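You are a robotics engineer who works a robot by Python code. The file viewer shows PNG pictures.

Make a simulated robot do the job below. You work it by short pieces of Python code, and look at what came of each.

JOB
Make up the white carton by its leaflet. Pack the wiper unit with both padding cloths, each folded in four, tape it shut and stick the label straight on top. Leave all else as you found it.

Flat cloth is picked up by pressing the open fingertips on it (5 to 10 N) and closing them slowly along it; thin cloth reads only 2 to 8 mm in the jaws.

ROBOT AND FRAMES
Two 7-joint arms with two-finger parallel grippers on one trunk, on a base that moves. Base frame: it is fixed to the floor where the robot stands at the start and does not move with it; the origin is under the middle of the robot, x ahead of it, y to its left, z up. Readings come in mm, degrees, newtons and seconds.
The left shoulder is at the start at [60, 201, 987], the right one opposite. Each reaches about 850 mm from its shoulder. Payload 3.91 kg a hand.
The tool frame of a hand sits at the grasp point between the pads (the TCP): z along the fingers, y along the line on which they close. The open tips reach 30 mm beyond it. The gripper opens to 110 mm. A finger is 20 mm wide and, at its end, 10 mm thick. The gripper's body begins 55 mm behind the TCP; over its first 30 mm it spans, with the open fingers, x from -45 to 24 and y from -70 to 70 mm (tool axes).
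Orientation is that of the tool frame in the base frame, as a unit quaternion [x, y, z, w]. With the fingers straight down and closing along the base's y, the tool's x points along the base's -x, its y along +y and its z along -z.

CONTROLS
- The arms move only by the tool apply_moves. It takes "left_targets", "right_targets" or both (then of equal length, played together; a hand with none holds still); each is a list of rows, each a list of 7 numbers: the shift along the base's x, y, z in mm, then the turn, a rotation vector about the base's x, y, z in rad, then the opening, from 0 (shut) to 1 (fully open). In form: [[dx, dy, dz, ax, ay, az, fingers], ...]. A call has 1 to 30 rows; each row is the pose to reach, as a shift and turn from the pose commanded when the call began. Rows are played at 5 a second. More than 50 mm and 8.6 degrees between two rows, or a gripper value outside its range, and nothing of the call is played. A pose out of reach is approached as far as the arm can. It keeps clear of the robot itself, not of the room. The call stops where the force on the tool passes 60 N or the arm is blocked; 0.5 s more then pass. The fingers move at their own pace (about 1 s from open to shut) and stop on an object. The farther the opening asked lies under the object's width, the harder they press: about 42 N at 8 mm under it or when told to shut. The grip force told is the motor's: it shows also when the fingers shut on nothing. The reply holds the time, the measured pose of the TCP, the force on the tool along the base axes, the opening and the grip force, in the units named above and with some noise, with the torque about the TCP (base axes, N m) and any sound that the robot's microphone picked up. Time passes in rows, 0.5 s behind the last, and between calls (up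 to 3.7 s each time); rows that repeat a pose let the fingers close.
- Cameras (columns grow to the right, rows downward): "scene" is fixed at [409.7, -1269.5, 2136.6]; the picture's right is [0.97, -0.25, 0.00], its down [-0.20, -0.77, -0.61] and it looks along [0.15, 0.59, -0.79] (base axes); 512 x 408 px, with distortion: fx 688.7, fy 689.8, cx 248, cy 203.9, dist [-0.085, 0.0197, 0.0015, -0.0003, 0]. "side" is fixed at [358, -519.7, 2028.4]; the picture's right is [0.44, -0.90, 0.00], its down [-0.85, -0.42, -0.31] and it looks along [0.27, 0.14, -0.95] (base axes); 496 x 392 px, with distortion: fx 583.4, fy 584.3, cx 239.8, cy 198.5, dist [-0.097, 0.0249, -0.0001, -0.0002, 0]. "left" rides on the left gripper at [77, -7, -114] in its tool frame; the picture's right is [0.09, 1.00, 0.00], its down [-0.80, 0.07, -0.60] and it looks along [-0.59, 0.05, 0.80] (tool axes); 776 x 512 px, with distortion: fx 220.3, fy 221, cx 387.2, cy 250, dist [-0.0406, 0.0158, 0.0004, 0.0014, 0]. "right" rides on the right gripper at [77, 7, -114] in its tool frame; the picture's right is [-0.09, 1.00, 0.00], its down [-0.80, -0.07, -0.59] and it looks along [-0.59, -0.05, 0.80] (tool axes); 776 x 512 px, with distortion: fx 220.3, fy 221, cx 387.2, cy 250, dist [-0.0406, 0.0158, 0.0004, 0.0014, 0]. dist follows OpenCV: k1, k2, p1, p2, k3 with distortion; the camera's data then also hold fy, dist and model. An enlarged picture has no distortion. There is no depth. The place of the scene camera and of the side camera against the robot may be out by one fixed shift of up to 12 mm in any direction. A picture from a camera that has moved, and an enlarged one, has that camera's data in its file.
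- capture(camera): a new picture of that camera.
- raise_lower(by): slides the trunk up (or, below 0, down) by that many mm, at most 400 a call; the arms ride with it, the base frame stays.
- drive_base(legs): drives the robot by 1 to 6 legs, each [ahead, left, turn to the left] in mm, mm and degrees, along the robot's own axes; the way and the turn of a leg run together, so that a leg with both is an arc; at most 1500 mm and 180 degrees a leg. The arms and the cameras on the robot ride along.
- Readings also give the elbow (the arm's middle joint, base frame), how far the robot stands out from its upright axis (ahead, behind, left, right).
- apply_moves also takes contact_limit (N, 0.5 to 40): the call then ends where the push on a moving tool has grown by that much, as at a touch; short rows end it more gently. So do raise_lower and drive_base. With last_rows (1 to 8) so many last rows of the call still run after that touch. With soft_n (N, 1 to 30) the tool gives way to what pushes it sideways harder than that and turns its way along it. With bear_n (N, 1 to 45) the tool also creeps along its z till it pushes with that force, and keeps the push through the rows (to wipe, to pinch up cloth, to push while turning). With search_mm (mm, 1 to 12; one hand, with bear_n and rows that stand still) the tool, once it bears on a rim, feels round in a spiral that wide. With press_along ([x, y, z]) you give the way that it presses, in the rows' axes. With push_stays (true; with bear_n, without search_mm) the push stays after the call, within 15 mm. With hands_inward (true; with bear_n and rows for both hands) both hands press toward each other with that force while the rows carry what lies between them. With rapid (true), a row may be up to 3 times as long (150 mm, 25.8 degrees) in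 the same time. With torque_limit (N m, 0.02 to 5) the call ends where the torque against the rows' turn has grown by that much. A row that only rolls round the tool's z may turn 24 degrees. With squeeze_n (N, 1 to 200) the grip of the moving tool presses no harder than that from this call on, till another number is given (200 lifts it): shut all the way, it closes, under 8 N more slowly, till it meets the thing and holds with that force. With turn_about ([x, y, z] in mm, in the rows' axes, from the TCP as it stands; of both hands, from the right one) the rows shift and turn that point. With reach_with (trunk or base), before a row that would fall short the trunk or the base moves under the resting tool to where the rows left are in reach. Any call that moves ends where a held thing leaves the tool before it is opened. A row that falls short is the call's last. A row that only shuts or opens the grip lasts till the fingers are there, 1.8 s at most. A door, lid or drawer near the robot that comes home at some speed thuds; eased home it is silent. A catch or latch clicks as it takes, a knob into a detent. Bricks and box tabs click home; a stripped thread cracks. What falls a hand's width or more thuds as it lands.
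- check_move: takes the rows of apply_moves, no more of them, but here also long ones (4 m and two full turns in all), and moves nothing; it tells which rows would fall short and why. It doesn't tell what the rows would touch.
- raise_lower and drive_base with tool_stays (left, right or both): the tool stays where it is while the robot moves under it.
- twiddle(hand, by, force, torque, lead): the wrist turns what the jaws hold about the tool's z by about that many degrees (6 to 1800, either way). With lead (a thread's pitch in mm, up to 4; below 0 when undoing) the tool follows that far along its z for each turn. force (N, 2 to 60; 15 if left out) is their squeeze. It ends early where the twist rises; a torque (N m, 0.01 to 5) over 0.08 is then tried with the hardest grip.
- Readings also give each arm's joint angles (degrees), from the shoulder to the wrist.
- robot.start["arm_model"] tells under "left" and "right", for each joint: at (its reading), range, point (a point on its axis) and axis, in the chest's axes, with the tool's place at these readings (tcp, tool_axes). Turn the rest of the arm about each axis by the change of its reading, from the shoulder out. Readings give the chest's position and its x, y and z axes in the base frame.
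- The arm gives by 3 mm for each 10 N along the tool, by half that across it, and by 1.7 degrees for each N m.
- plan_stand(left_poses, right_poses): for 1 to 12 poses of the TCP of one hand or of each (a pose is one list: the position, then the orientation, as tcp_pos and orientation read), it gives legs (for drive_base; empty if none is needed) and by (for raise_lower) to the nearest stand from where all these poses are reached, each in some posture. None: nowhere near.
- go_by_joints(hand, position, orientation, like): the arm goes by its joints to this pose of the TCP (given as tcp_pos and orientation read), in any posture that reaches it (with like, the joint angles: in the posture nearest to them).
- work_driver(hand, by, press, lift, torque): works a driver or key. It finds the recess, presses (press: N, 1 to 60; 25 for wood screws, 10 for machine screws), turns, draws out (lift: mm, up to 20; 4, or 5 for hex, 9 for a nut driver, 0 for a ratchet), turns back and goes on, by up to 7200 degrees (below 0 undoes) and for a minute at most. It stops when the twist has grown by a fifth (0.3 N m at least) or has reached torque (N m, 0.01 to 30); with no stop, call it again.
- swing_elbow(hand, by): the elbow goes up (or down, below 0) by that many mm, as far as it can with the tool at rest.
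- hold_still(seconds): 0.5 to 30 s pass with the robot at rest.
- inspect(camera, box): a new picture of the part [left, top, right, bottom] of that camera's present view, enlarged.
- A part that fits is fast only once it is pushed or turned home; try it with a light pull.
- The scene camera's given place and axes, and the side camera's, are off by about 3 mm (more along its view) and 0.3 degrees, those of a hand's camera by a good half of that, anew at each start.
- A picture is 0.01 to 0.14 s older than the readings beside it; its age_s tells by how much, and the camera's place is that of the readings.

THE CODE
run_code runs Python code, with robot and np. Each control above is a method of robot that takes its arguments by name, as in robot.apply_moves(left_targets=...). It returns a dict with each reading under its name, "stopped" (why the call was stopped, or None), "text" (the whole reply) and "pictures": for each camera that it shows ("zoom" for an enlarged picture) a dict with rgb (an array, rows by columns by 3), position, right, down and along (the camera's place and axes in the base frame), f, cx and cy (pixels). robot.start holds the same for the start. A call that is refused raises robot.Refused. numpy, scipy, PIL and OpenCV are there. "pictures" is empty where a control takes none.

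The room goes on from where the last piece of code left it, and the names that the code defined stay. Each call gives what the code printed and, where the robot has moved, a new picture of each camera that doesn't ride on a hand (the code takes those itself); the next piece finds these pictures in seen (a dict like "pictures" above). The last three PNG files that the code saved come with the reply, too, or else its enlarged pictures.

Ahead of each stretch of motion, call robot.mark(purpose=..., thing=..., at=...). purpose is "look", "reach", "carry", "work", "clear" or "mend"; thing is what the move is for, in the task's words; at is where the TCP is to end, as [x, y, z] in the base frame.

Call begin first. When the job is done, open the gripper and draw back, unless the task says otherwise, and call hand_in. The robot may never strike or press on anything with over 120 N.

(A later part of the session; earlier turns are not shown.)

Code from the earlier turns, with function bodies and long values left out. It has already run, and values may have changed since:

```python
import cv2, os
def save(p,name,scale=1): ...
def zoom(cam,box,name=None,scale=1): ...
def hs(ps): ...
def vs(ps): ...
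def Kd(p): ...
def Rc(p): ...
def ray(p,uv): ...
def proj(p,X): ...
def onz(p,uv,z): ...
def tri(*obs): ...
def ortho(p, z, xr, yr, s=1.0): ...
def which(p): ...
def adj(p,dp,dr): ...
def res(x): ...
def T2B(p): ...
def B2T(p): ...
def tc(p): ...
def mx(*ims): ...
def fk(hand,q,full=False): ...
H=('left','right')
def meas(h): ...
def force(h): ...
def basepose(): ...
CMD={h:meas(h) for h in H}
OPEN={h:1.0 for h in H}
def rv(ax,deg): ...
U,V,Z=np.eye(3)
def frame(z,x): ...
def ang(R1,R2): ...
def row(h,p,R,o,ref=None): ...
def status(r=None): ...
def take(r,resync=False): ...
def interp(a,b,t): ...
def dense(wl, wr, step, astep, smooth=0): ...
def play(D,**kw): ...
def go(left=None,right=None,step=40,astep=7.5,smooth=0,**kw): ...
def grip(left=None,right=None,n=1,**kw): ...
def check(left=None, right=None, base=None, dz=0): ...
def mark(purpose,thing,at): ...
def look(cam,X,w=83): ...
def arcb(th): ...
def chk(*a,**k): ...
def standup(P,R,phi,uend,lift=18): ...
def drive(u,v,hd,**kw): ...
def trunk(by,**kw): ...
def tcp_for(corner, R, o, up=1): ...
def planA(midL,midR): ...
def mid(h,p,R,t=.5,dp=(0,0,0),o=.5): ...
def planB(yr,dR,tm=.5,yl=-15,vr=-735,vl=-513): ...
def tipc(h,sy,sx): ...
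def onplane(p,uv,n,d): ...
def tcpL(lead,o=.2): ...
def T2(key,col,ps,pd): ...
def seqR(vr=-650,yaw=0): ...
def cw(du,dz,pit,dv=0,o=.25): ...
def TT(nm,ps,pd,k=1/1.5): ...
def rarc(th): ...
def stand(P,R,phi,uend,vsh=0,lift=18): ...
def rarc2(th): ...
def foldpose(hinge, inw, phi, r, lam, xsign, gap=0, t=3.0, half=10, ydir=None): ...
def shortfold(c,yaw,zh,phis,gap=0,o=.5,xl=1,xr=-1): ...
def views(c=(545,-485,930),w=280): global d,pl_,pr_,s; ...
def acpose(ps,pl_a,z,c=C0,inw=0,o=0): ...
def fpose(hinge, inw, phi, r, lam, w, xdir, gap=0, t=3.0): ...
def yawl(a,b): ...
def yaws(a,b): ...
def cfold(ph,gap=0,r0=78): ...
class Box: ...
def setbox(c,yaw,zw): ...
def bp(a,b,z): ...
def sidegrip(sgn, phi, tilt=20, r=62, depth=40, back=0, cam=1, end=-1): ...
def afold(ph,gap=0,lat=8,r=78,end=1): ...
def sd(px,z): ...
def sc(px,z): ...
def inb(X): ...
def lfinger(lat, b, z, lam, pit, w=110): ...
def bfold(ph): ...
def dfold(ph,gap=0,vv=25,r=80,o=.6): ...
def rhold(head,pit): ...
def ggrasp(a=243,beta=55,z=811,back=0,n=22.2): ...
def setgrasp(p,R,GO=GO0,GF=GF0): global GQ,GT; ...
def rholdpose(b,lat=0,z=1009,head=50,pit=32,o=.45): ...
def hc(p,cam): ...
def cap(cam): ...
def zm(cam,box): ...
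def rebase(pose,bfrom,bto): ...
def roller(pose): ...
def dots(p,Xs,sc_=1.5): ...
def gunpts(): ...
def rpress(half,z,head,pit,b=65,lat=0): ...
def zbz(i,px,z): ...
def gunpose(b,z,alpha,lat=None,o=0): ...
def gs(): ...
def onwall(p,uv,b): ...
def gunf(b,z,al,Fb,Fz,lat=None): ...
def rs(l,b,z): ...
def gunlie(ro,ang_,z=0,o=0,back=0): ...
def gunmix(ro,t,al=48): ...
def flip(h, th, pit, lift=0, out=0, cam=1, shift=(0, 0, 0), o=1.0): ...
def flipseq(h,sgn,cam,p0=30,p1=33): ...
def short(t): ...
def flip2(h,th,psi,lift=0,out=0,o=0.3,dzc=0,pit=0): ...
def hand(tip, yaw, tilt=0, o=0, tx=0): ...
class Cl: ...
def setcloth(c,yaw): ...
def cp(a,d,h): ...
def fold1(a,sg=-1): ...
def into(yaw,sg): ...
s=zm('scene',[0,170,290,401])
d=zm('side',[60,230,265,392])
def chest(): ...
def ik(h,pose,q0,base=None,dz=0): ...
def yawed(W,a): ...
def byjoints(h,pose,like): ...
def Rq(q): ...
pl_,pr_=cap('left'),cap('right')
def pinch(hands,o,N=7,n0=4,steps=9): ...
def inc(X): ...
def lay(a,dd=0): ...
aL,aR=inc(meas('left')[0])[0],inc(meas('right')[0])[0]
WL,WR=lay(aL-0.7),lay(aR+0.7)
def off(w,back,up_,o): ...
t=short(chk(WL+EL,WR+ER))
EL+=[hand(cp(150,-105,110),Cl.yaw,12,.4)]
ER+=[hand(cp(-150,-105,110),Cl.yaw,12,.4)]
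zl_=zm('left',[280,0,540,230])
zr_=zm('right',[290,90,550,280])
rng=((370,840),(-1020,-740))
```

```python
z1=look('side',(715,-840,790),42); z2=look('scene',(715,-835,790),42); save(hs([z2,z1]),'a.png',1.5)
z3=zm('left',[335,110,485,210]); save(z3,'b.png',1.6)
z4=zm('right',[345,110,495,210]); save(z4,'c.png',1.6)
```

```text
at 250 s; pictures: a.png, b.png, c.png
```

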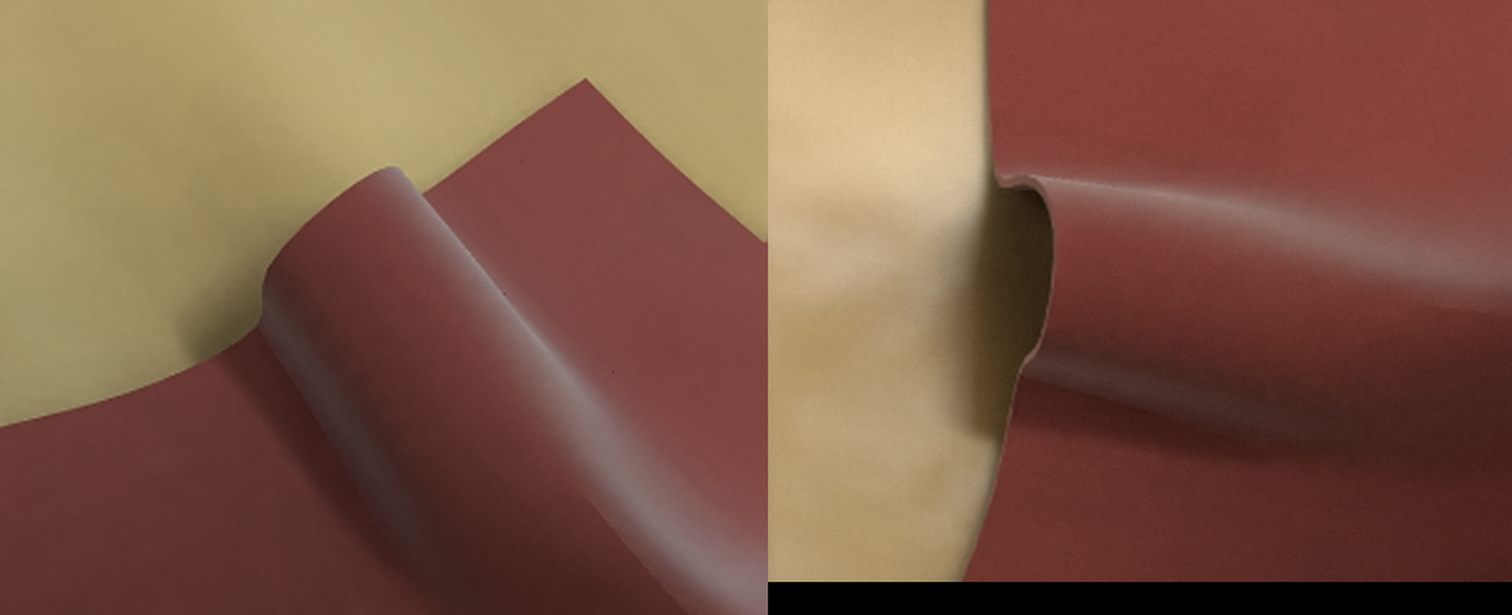

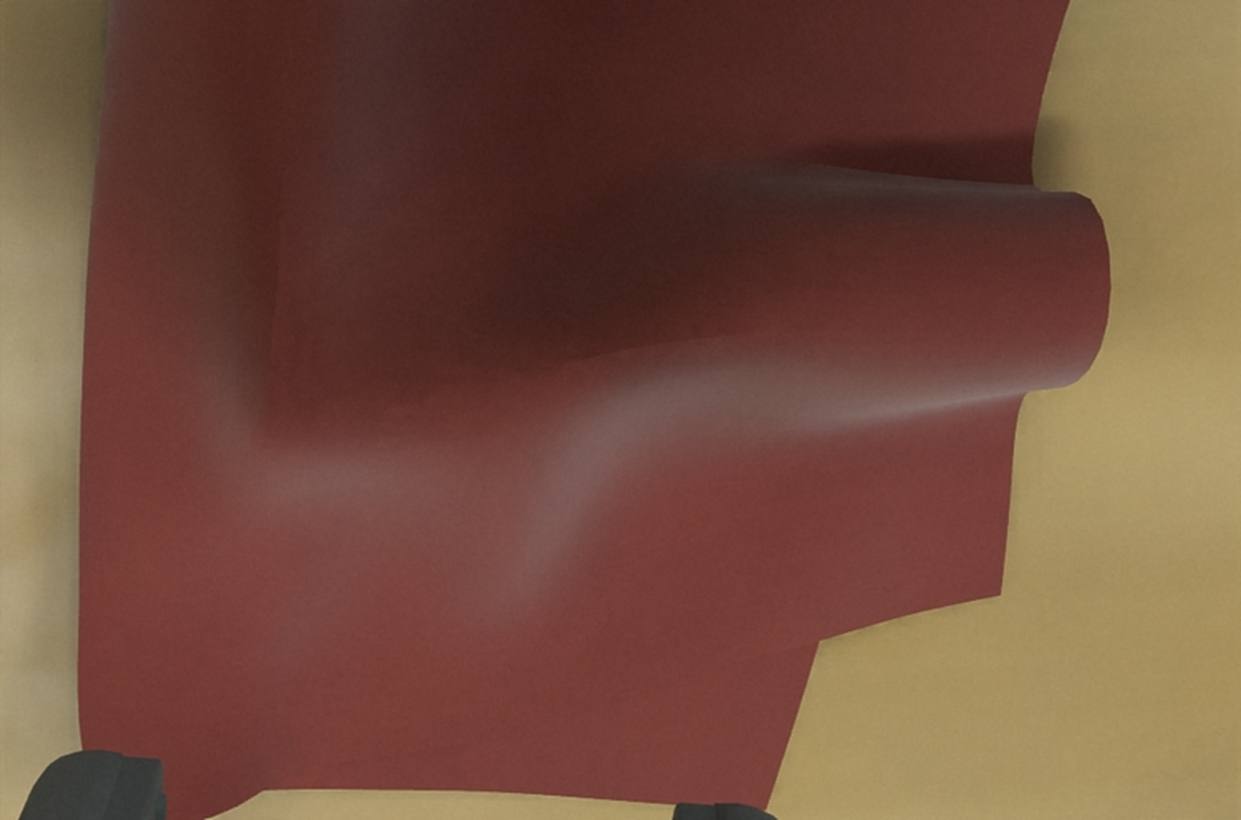

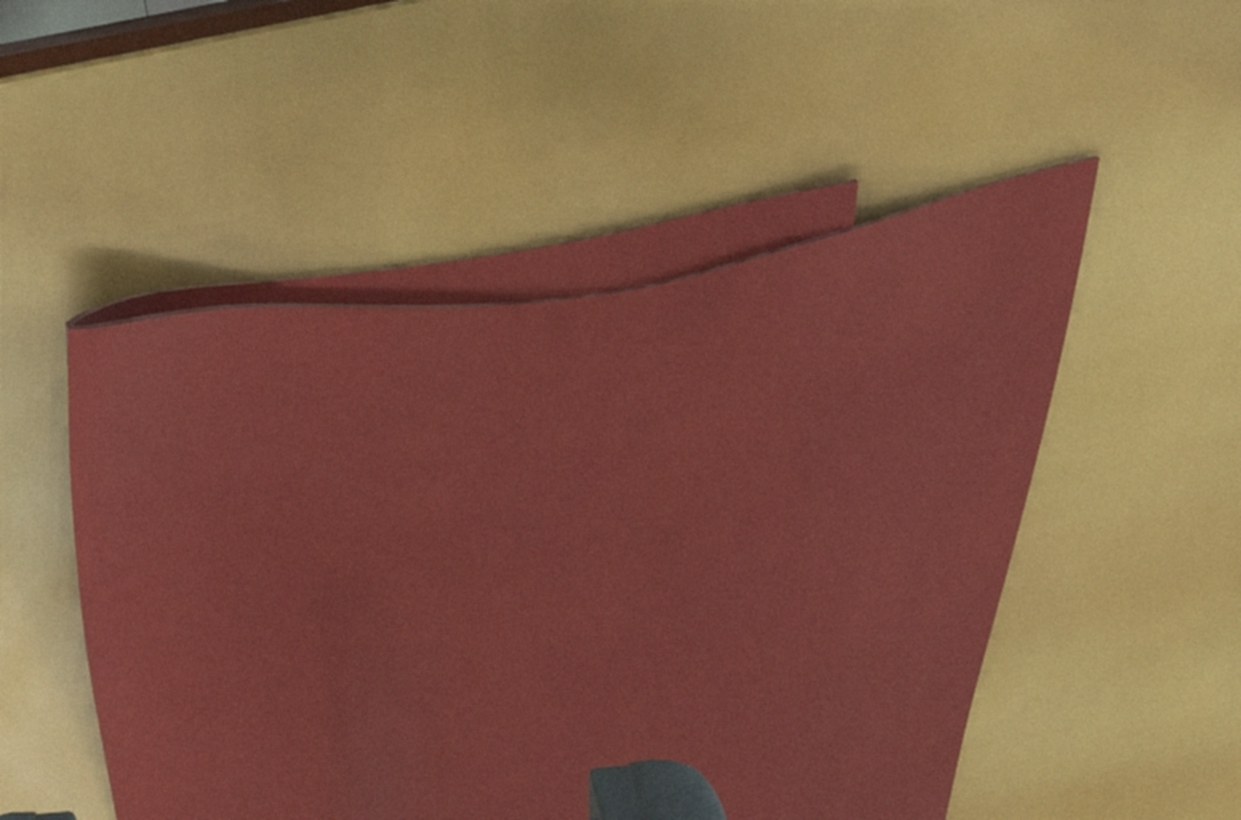

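```python
setcloth((592.9,-962.7),-5.2); YH=Cl.yaw-90; O2=28/110
print(inc((758.7,-817,780)),inc((419.2,-778.3,780)),inc((793.2,-849.9,780)),inc((416.2,-815.5,780)),inc((727,-823,780)))
LP=[hand(cp(153,120,70),YH+30,3,O2),hand(cp(152,151,25),YH,0,O2),hand(cp(152,151,-2),YH,0,O2)]
RP=[hand(cp(-165,120,80),YH+30,3,O2),hand(cp(-170,158,40),YH,0,O2),hand(cp(-170,158,22),YH,0,O2)]
def arc(a,R_=118):
    W=[hand(cp(a,150,25),YH),hand(cp(a,100,85),YH),hand(cp(a,30,118),YH),hand(cp(a,-22,112),YH)]
    W+=[hand(cp(a,R_*np.cos(t),R_*np.sin(t)),YH) for t in np.radians([80,60,40,20])]+[hand(cp(a,122,7),YH)]
    return W
t=short(chk(LP+[hand(cp(190,155,-2),YH)]+arc(153),RP+RP[-1:]+arc(-153))); print(t)
if t=='OK':
    mark('mend','red cloth: stroke out the wave',hand(cp(190,156,0),0)[0])
    go(LP[:2],RP[:2],step=30,smooth=2); go(LP[2:],RP[2:],step=12); status()
    go([hand(cp(189,155,-2),YH,0,O2)],step=7); status()
    go([hand(cp(186,155,9),YH,0,O2),hand(cp(170,156,16),YH,0,O2)],step=12)
    views((600,-880,790),190)
```

```text
[151.9 160.1   0.5] [-189.7  167.9    0.5] [189.3 130.5   0.5] [-189.3  130.6    0.5] [120.9 151.3   0.5]
OK
>> None | left joints allow a turn about the tool's z of: [120.0, -110.0] / right joints allow a turn about the tool's z of: [90.0, -340.0]
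>> None | left joints allow a turn about the tool's z of: [120.0, -110.0] / right joints allow a turn about the tool's z of: [90.0, -340.0]
left: p[ 756.8 -826.6  811.4] z[-0.01, -0.0, -1.0] x[0.09, 1.0, -0.01] w 27.1 g 1.3 F[-2.9  0.2 10.6] M[-0.04, 0.16, -0.02] q[0, 65, -21, 70, -1, 44, -74] err [-1.2 -0.5  3.9] 0.5
right: p[ 437.5 -790.6  831.1] z[0.0, 0.0, -1.0] x[0.09, 1.0, 0.0] w 27.6 g 0.0 F[ 0.1 -0.   0.3] M[0.01, -0.0, 0.0] q[-66, 71, -15, 99, 8, 28, 117] err [-0.4 -0.6 -0.4] 0.3
base [ 119.  -781.7  -29.6] chest z 1106.8 t 255.1
>> None | left joints allow a turn about the tool's z of: [110.0, -140.0]
left: p[ 794.5 -826.9  811.4] z[-0.01, -0.01, -1.0] x[0.09, 1.0, -0.01] w 27.1 g 1.3 F[-3.   0.2  9.7] M[-0.02, 0.19, -0.02] q[3, 69, -20, 58, -1, 51, -75] err [-0.7 -1.5  3.9] 0.7
right: p[ 437.7 -790.5  831.3] z[0.0, 0.0, -1.0] x[0.09, 1.0, 0.0] w 27.6 g 0.0 F[0.1 0.1 0.2] M[-0.01, 0.01, 0.0] q[-66, 71, -15, 99, 8, 28, 117] err [-0.2 -0.6 -0.2] 0.3
base [ 119.  -781.6  -29.6] chest z 1106.8 t 256.7
>> None | left joints allow a turn about the tool's z of: [120.0, -130.0]
at 258 s; pictures: scene, side, a.png, b.png
```

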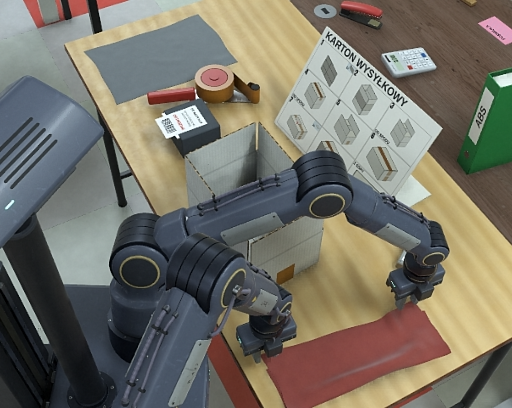

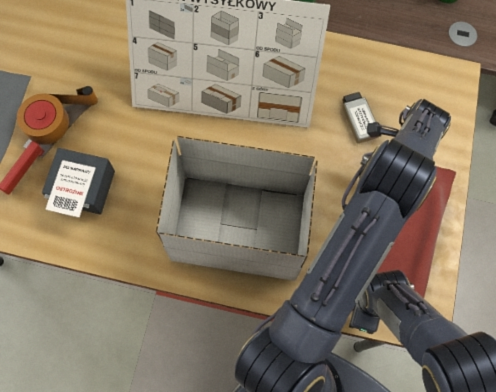

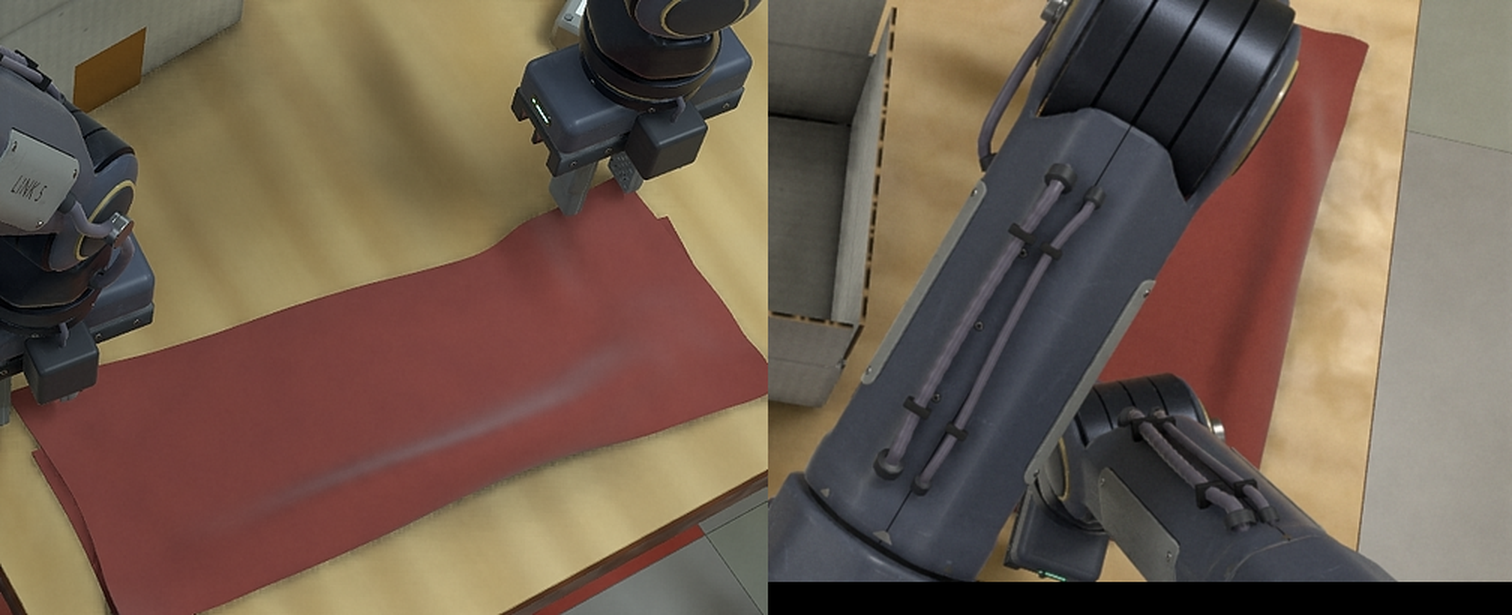

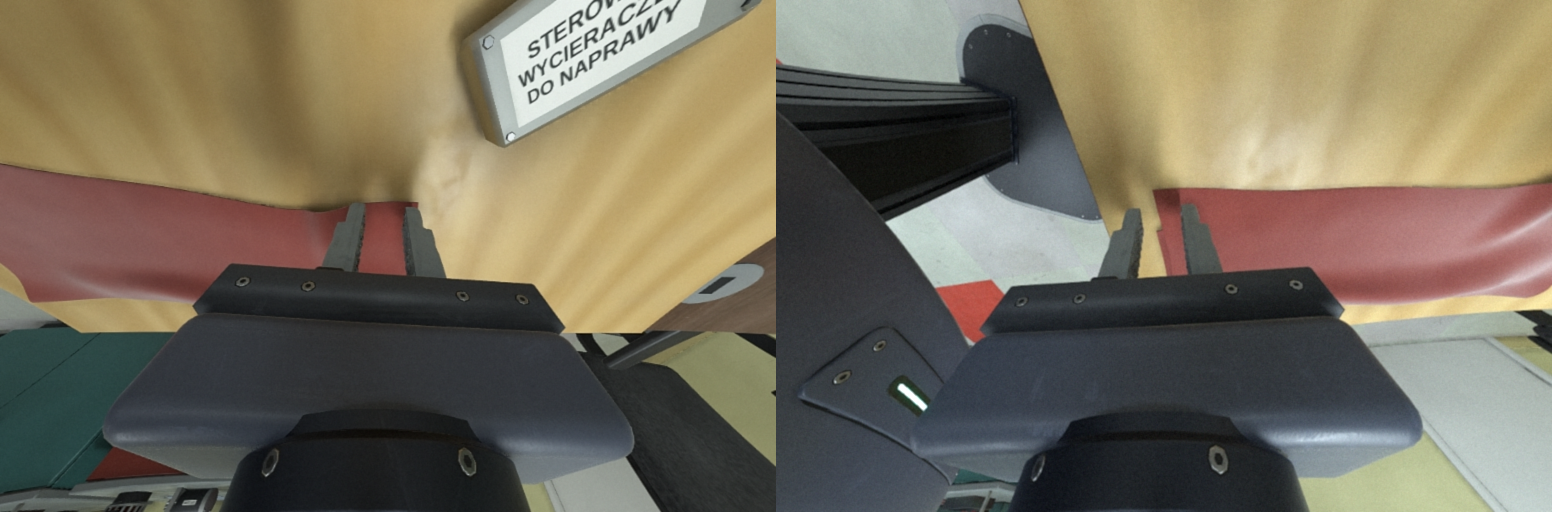

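```python
zl_=zm('left',[310,160,450,252]); zr_=zm('right',[320,160,460,252]); save(hs([zl_,zr_]),'a.png')
s=look('scene',cp(185,130,0),45); s2=look('scene',cp(-180,140,0),45); save(hs([s2,s]),'b.png',1.5)
print('topFar',inc(onz(pl_,(417,202),781)),'topNear',inc(onz(pr_,(1153-776,191),781)),'botNear',inc(onz(pr_,(1157-776,232),781)))
```

```text
topFar [194.8 162.8   1.5] topNear [-174.7  171.4    1.5] botNear [-175.5  134.     1.5]
at 258 s; pictures: a.png, b.png
```

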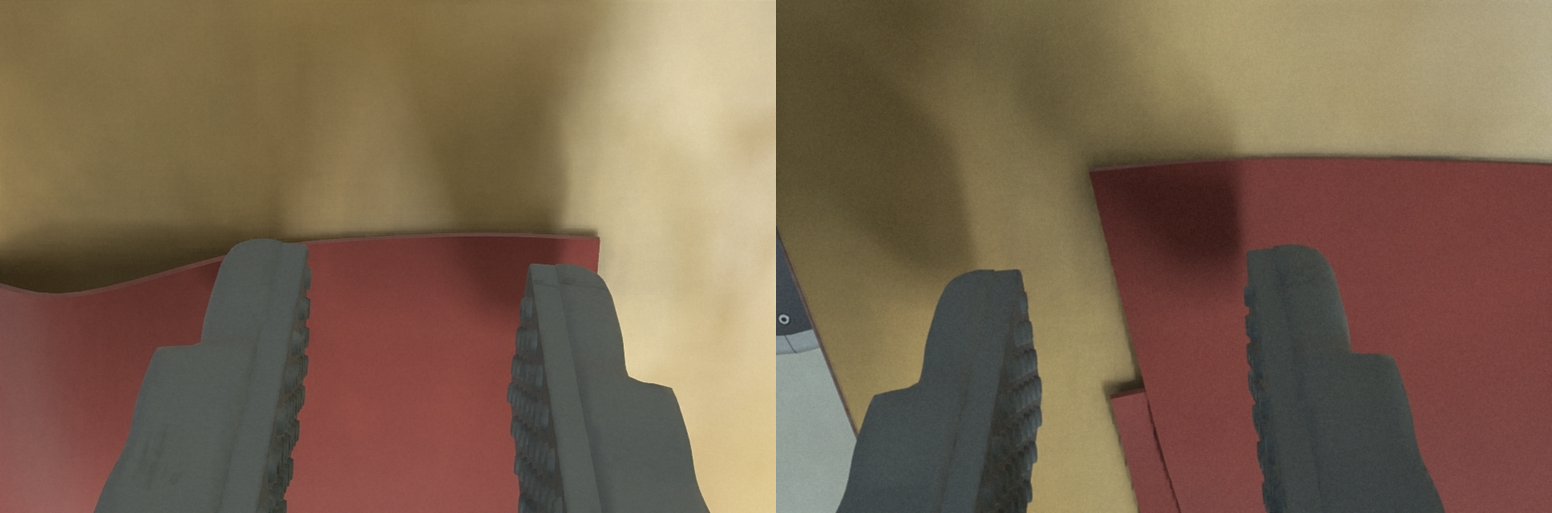

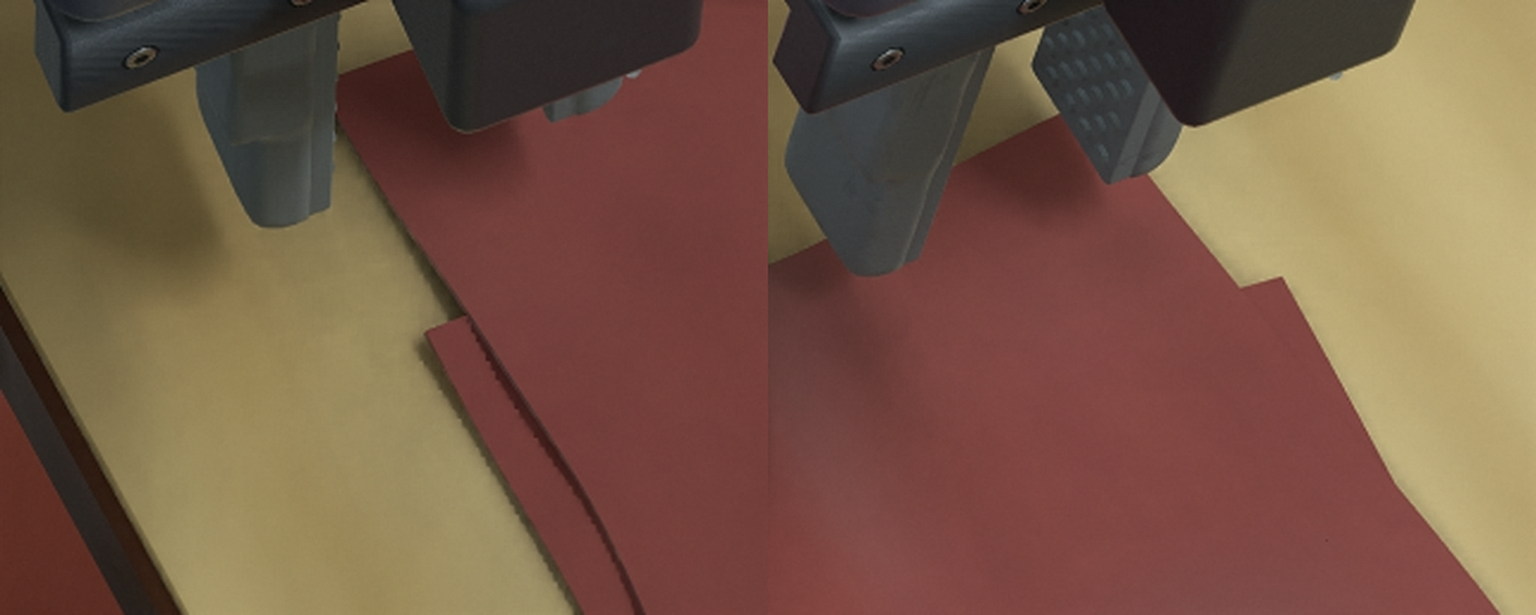

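```python
k=1/1.5
tf=onz(zl_,(600,237),781.5); tn=onz(zr_,(1091-776,171),781.5); bn=onz(zr_,(1110-776,397),781.5)
bf=onz(s,((1283-768)*k,277*k),781.5); bn2=onz(s2,(426*k,333*k),781.5); tn2=onz(s2,(338*k,75*k),781.5)
print([inc(x) for x in (tf,tn,tn2,bf,bn,bn2)])
print(tri((zr_,(1110-776,397)),(s2,(426*k,333*k))), tri((zr_,(1091-776,171)),(s2,(338*k,75*k))))
print(inc(onz(zl_,(440,235),781.5)),inc(onz(zl_,(310,241),781.5)),inc(onz(zr_,(1260-776,158),781.5)))
```

```text
[array([195.8, 163. ,   2. ]), array([-174.8,  172.4,    2. ]), array([-174.4,  169.7,    2. ]), array([203.4, 127.1,   2. ]), array([-176.1,  135.2,    2. ]), array([-177.8,  133.9,    2. ])]
(array([ 428.9, -812.8,  779.9]), [0.6, 0.6]) (array([ 434.7, -776.5,  778.8]), [0.7, 0.7])
[173.3 161.3   2. ] [155.2 158.7   2. ] [-151.   172.1    2. ]
at 258 s; pictures: none, as the robot has not moved
```

```python
bnn=(bn+bn2)/2; e_=(bf-bnn)/np.linalg.norm(bf-bnn); yw=np.degrees(np.arctan2(e_[1],e_[0])); n_=np.cross(Z,e_)
setcloth((bf+bnn)/2-130.5*n_,yw); YH=Cl.yaw-90; print(Cl.c,Cl.yaw)
TF=inc(tf); TN=inc((tn+tn2)/2); print(TF,TN)
pL=(TF[0]-19.5,TF[1]-2-6); pR=(TN[0]+19.5,TN[1]-6)
mark('mend','red cloth: pinch the top corners',hand(cp(*pL,0),0)[0])
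go([hand(cp(*pL,8),YH,0,O2),hand(cp(*pL,-0.5),YH,0,O2)],[hand(cp(*pR,10),YH,0,O2),hand(cp(*pR,-0.5),YH,0,O2)],step=12); status()
def pinch2(sh,o,N=8,n0=3,steps=5):
    # sh: hand -> shift (table frame) made while the jaws shut
    args={}
    for h,dv in sh.items():
        dv=T2B(np.array(dv,float))
        args[h+'_targets']=[[0,0,0,0,0,0,o]]*n0+[[*(dv*t).tolist(),0,0,0,float(o*(1-t))] for t in np.linspace(0,1,steps+1)[1:]]+[[*dv.tolist(),0,0,0,0]]*2
    r=take(robot.apply_moves(**args,bear_n=N),True)
    for h in sh: OPEN[h]=0
    return r
r=pinch2({'left':-12*Cl.u,'right':12*Cl.u},O2); status()
views((600,-880,790),190)
```

```text
[ 603.5 -963.3  779.5] -6.323199667216779
[181.9 166.3   2. ] [-188.6  167.     2. ]
>> None | left joints allow a turn about the tool's z of: [120.0, -120.0] / right joints allow a turn about the tool's z of: [80.0, -340.0]
left: p[ 782.1 -824.   811.6] z[-0.0, -0.01, -1.0] x[0.1, 0.99, -0.01] w 26.9 g 0.0 F[-1.   1.5  6.9] M[-0.04, 0.01, -0.01] q[2, 67, -20, 62, -2, 48, -75] err [-0.3 -0.2  2.6] 0.6
right: p[ 453.6 -785.1  812. ] z[0.0, -0.0, -1.0] x[0.11, 0.99, -0.0] w 27.6 g 0.1 F[-0.7 -2.4 11.3] M[-0.12, 0.03, -0.01] q[-64, 75, -14, 94, 6, 29, 119] err [ 0.4 -0.4  3. ] 0.2
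base [ 119.  -781.7  -29.6] chest z 1108.4 t 258.8
>> None | left joints allow a turn about the tool's z of: [120.0, -120.0] / right joints allow a turn about the tool's z of: [80.0, -340.0]
left: p[ 772.3 -823.4  811.6] z[-0.0, -0.01, -1.0] x[0.1, 0.99, -0.01] w 0.0 g 32.9 F[1.9 0.2 7.9] M[-0.01, -0.09, 0.0] q[2, 66, -20, 66, -2, 46, -75] err [0. 0. 0.] 0.0
right: p[ 464.6 -785.6  812.1] z[-0.0, 0.0, -1.0] x[0.11, 0.99, 0.0] w 0.0 g 32.8 F[-2.1  0.9  8.2] M[-0.04, 0.06, -0.01] q[-63, 76, -14, 92, 6, 30, 119] err [0. 0. 0.] 0.0
base [ 119.  -781.6  -29.6] chest z 1108.0 t 260.9
at 261 s; pictures: scene, side, a.png, b.png
```

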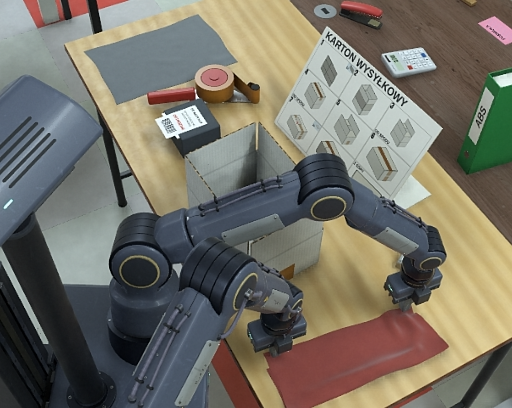

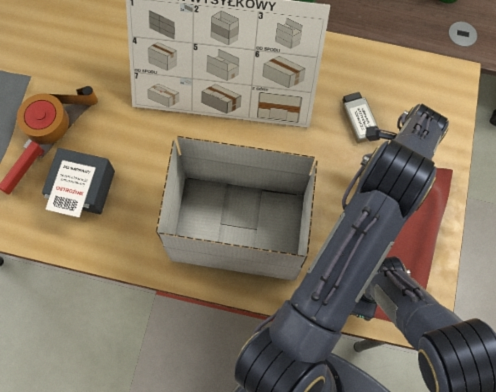

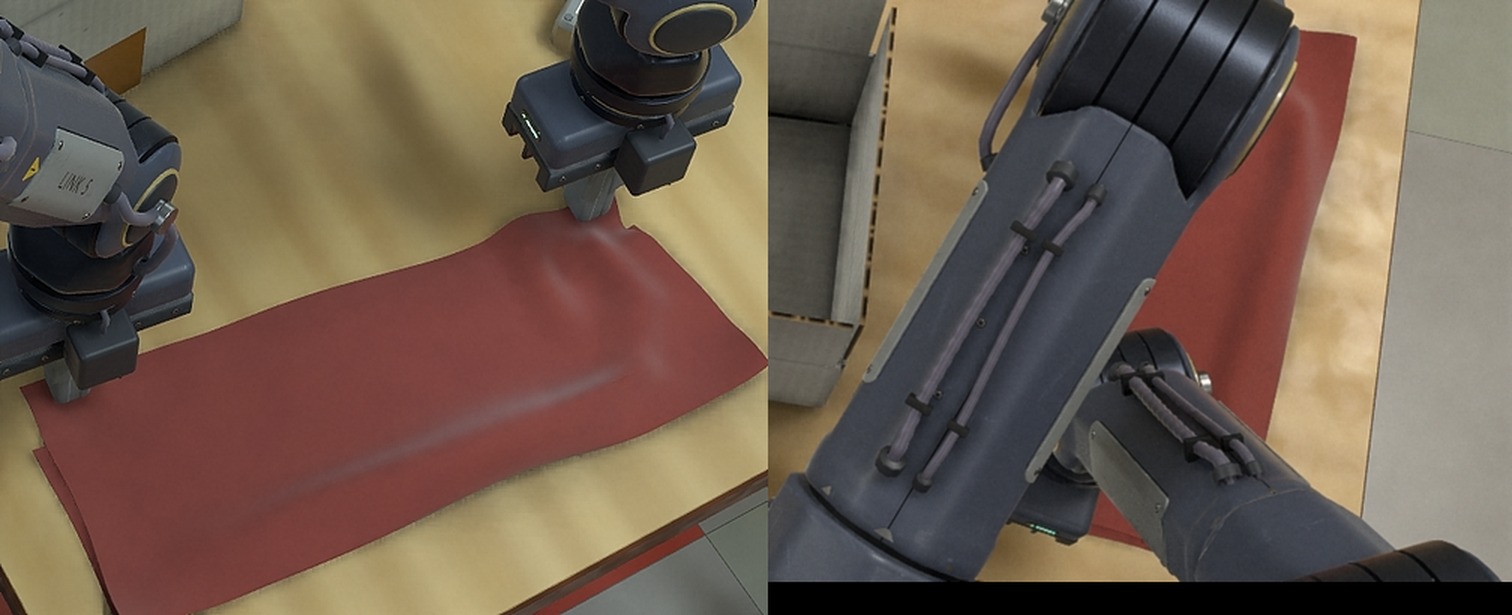

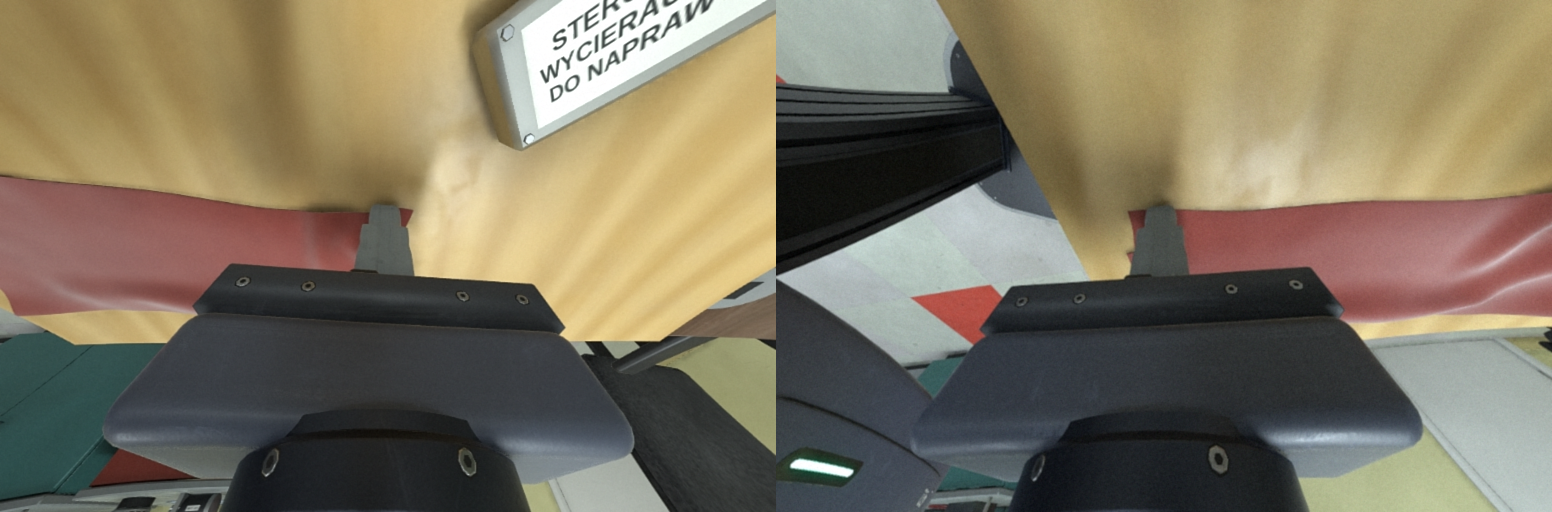

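```python
mark('mend','red cloth: pinch the top edge wider',hand(cp(115,150,0),0)[0])
aL,aR=inc(meas('left')[0]),inc(meas('right')[0])
for h,F_ in (('left',7.9),('right',8.2)): CMD[h]=(meas(h)[0]-0.42*F_*Z,meas(h)[1])
go([hand(cp(aL[0],aL[1],14),YH,0,0),hand(cp(125,150,26),YH,0,.6),hand(cp(118,150,24),YH,0,.6)],[hand(cp(aR[0],aR[1],14),YH,0,0),hand(cp(-135,150,26),YH,0,.6),hand(cp(-130,150,24),YH,0,.6)],step=12); status()
for h in H: CMD[h]=meas(h)
views((600,-880,790),190)
def corth(p,z=781.5,ar=(-230,230),dr=(-30,210),sc_=2.0):
    # top view in the cloth frame: right = +a, up = +d
    A_,D_=np.meshgrid(np.arange(ar[0],ar[1],1/sc_),np.arange(dr[1],dr[0],-1/sc_))
    P_=Cl.c[None]*[1,1,0]+A_.ravel()[:,None]*Cl.u+D_.ravel()[:,None]*Cl.v+z*Z
    uv=proj(p,P_).astype(np.float32); uv[(P_-np.array(p['position']))@Rc(p)[2]<10]=-1
    im=np.ascontiguousarray(cv2.remap(p['rgb'],uv[:,0].reshape(A_.shape),uv[:,1].reshape(A_.shape),cv2.INTER_CUBIC))
    for x in range(int(np.ceil(ar[0]/50))*50,ar[1],50):
        c_=int((x-ar[0])*sc_); cv2.line(im,(c_,0),(c_,im.shape[0]),(0,255,255),1); cv2.putText(im,str(x),(c_+2,12),0,0.4,(0,0,255),1)
    for y in range(int(np.ceil(dr[0]/50))*50,dr[1],50):
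        r_=int((dr[1]-y)*sc_); cv2.line(im,(0,r_),(im.shape[1],r_),(0,255,255),1); cv2.putText(im,str(y),(2,r_-2),0,0.4,(0,0,255),1)
    return im
save(vs([corth(s,sc_=2.5),hs([corth(pr_,ar=(-230,0),sc_=2.5),corth(pl_,ar=(0,230),sc_=2.5)])]),'c.png')
```

```text
>> None | left joints allow a turn about the tool's z of: [130.0, -110.0] / right joints allow a turn about the tool's z of: [90.0, -340.0]
left: p[ 735.3 -825.8  833.6] z[0.0, -0.0, -1.0] x[0.11, 0.99, -0.0] w 65.8 g 0.0 F[ 0.   0.1 -0.1] M[0.0, 0.0, -0.01] q[-3, 60, -21, 77, -3, 42, -73] err [-2.   1.4  0.1] 0.2
right: p[ 491.7 -800.5  834.5] z[-0.0, -0.0, -1.0] x[0.11, 0.99, -0.0] w 66.2 g 0.0 F[0.1 0.1 0.4] M[-0.01, 0.0, 0.0] q[-61, 74, -15, 88, 5, 35, 116] err [ 0.8 -0.6  1. ] 0.2
base [ 119.  -781.6  -29.6] chest z 1108.0 t 262.6
at 263 s; pictures: scene, side, a.png, b.png, c.png
```

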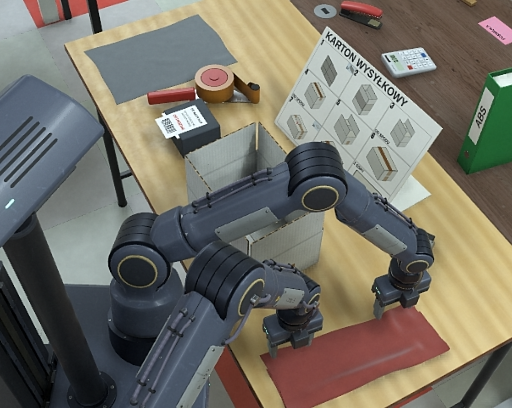

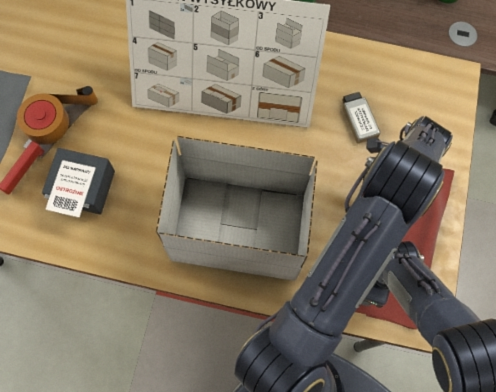

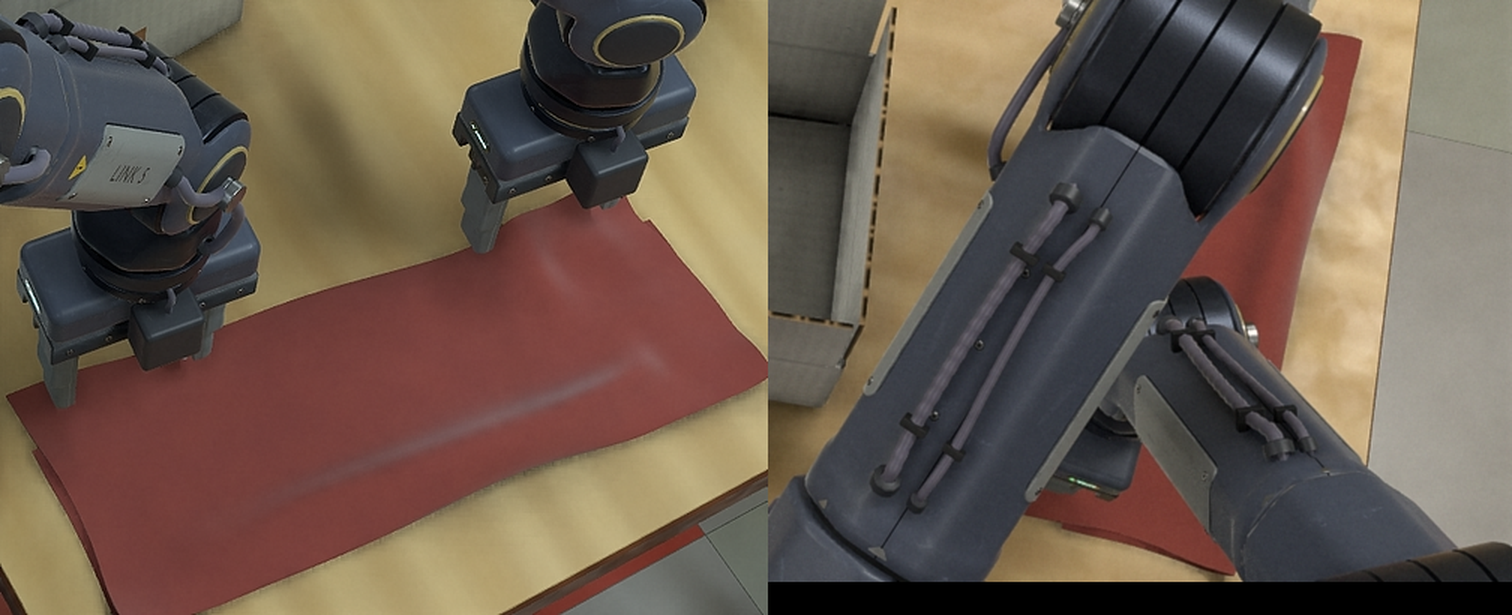

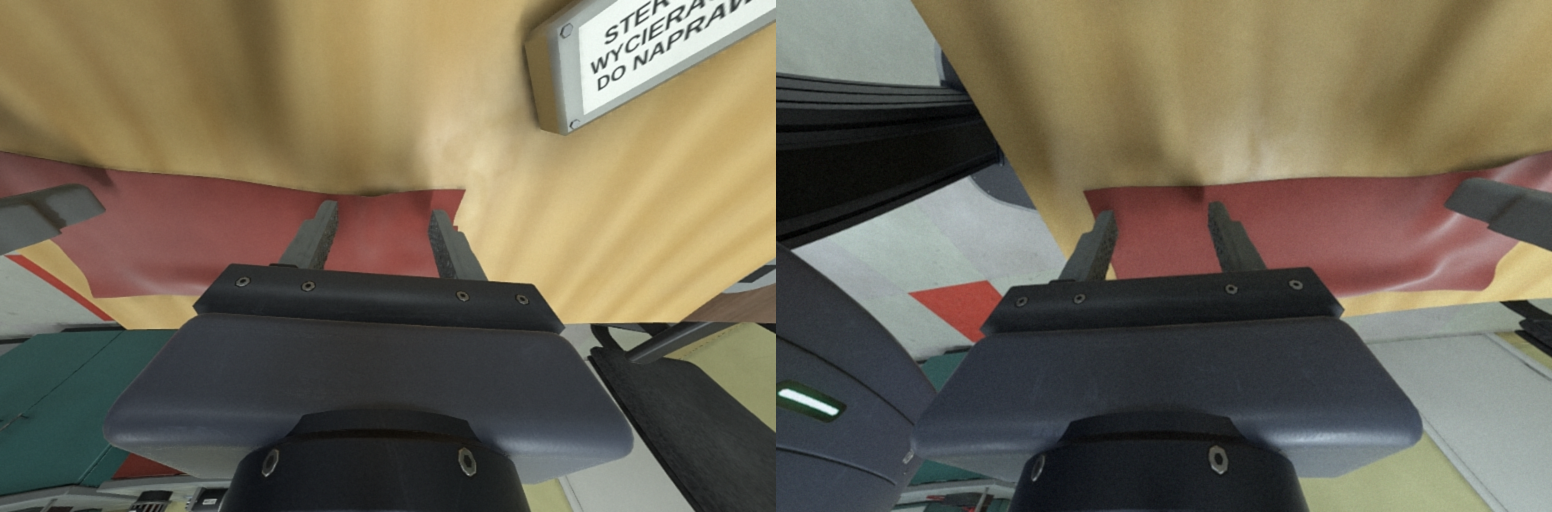

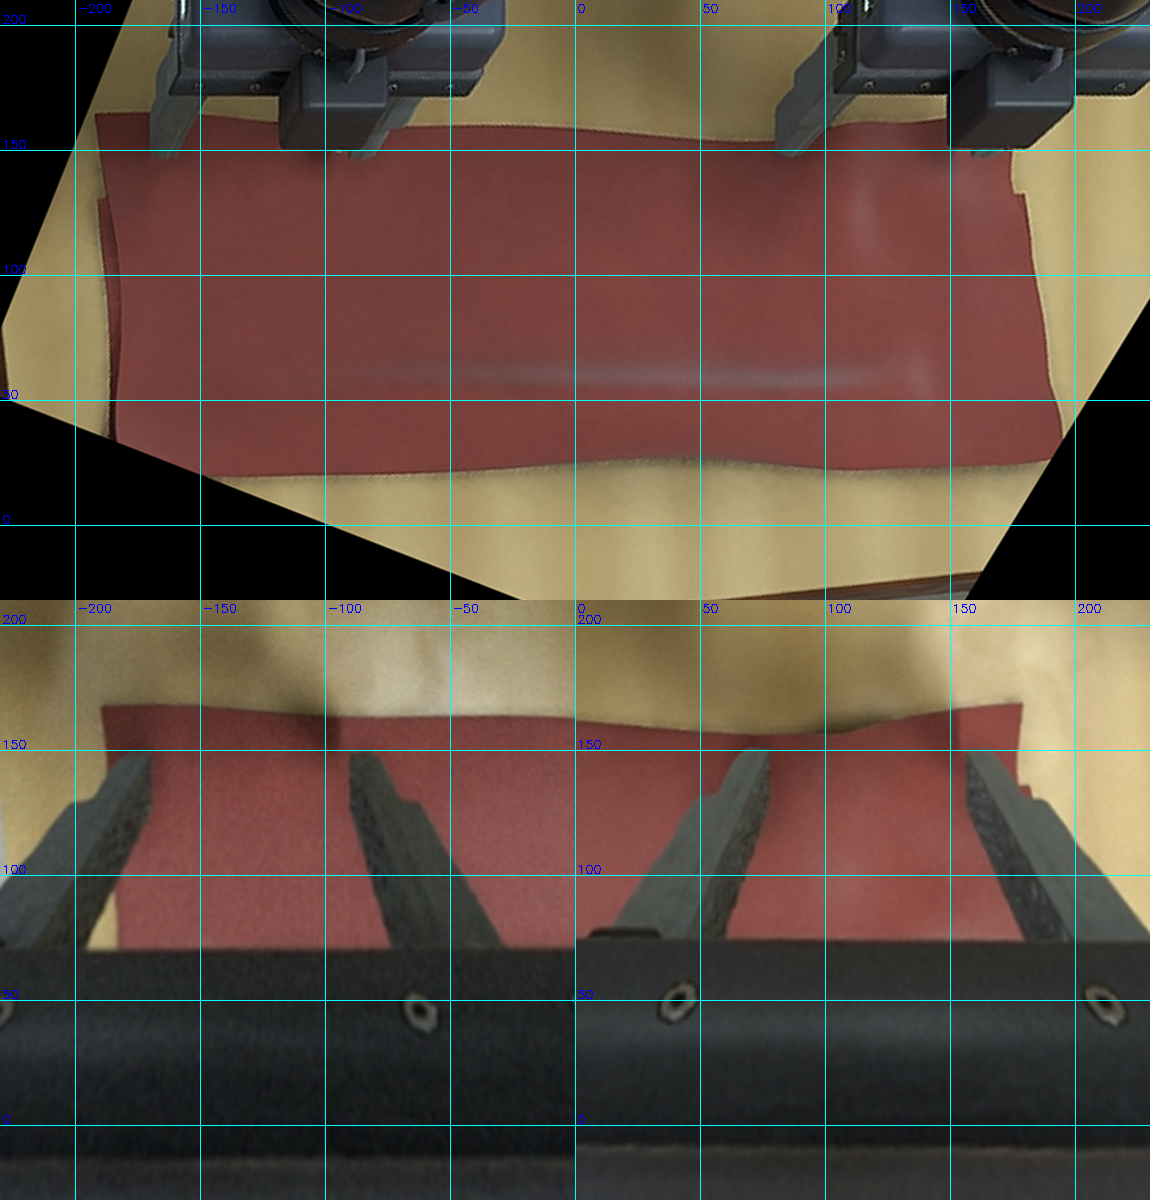

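```python
def pinch3(sh,o,N=7,steps=14):
    args={}
    for h,dv in sh.items():
        dv=T2B(np.array(dv,float)); rows=[[0,0,0,0,0,0,o]]
        for i in range(1,2*steps+1): rows.append([*(dv*i/(2*steps)).tolist(),0,0,0,float(o*(1-np.ceil(i/2)/steps))])
        args[h+'_targets']=rows+[rows[-1]]
    r=take(robot.apply_moves(**args,bear_n=N),True)
    for h in sh: OPEN[h]=0
    return r
go([hand(cp(120,146,8),YH,0,.6),hand(cp(120,146,-0.5),YH,0,.6)],[hand(cp(-132,149,8),YH,0,.6),hand(cp(-132,149,0.6),YH,0,.6)],step=12); status()
r=pinch3({'left':-31*Cl.u,'right':31*Cl.u},.6); status()
views((600,-880,790),190)
```

```text
>> None | left joints allow a turn about the tool's z of: [130.0, -110.0] / right joints allow a turn about the tool's z of: [80.0, -340.0]
left: p[ 738.7 -832.3  812.3] z[-0.0, -0.0, -1.0] x[0.11, 0.99, -0.0] w 66.0 g 0.5 F[-0.4  0.7  8.9] M[0.01, 0.12, -0.02] q[-2, 63, -20, 74, -3, 41, -72] err [-0.2 -0.8  3.3] 0.2
right: p[ 488.7 -800.7  812.4] z[0.0, -0.0, -1.0] x[0.11, 0.99, -0.0] w 66.2 g 0.0 F[-0.1 -1.   8.4] M[-0.1, 0.02, -0.01] q[-60, 77, -15, 88, 6, 33, 116] err [-0.1  0.   2.3] 0.2
base [ 119.  -781.6  -29.6] chest z 1108.4 t 263.6
>> None | left joints allow a turn about the tool's z of: [130.0, -100.0] / right joints allow a turn about the tool's z of: [80.0, -330.0]
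left: p[ 709.  -829.3  812.2] z[0.0, -0.0, -1.0] x[0.1, 0.99, -0.0] w 2.5 g 42.1 F[1.7 0.2 6.4] M[-0.06, -0.05, 0.01] q[-4, 61, -21, 82, -4, 36, -70] err [0. 0. 0.] 0.0
right: p[ 519.3 -803.   814.3] z[0.0, 0.0, -1.0] x[0.11, 0.99, 0.0] w 7.8 g 24.0 F[-1.   1.3  7.3] M[0.03, 0.12, 0.01] q[-58, 78, -16, 81, 6, 37, 115] err [0. 0. 0.] 0.0
base [ 119.  -781.6  -29.6] chest z 1108.0 t 270.3
at 270 s; pictures: scene, side, a.png, b.png
```

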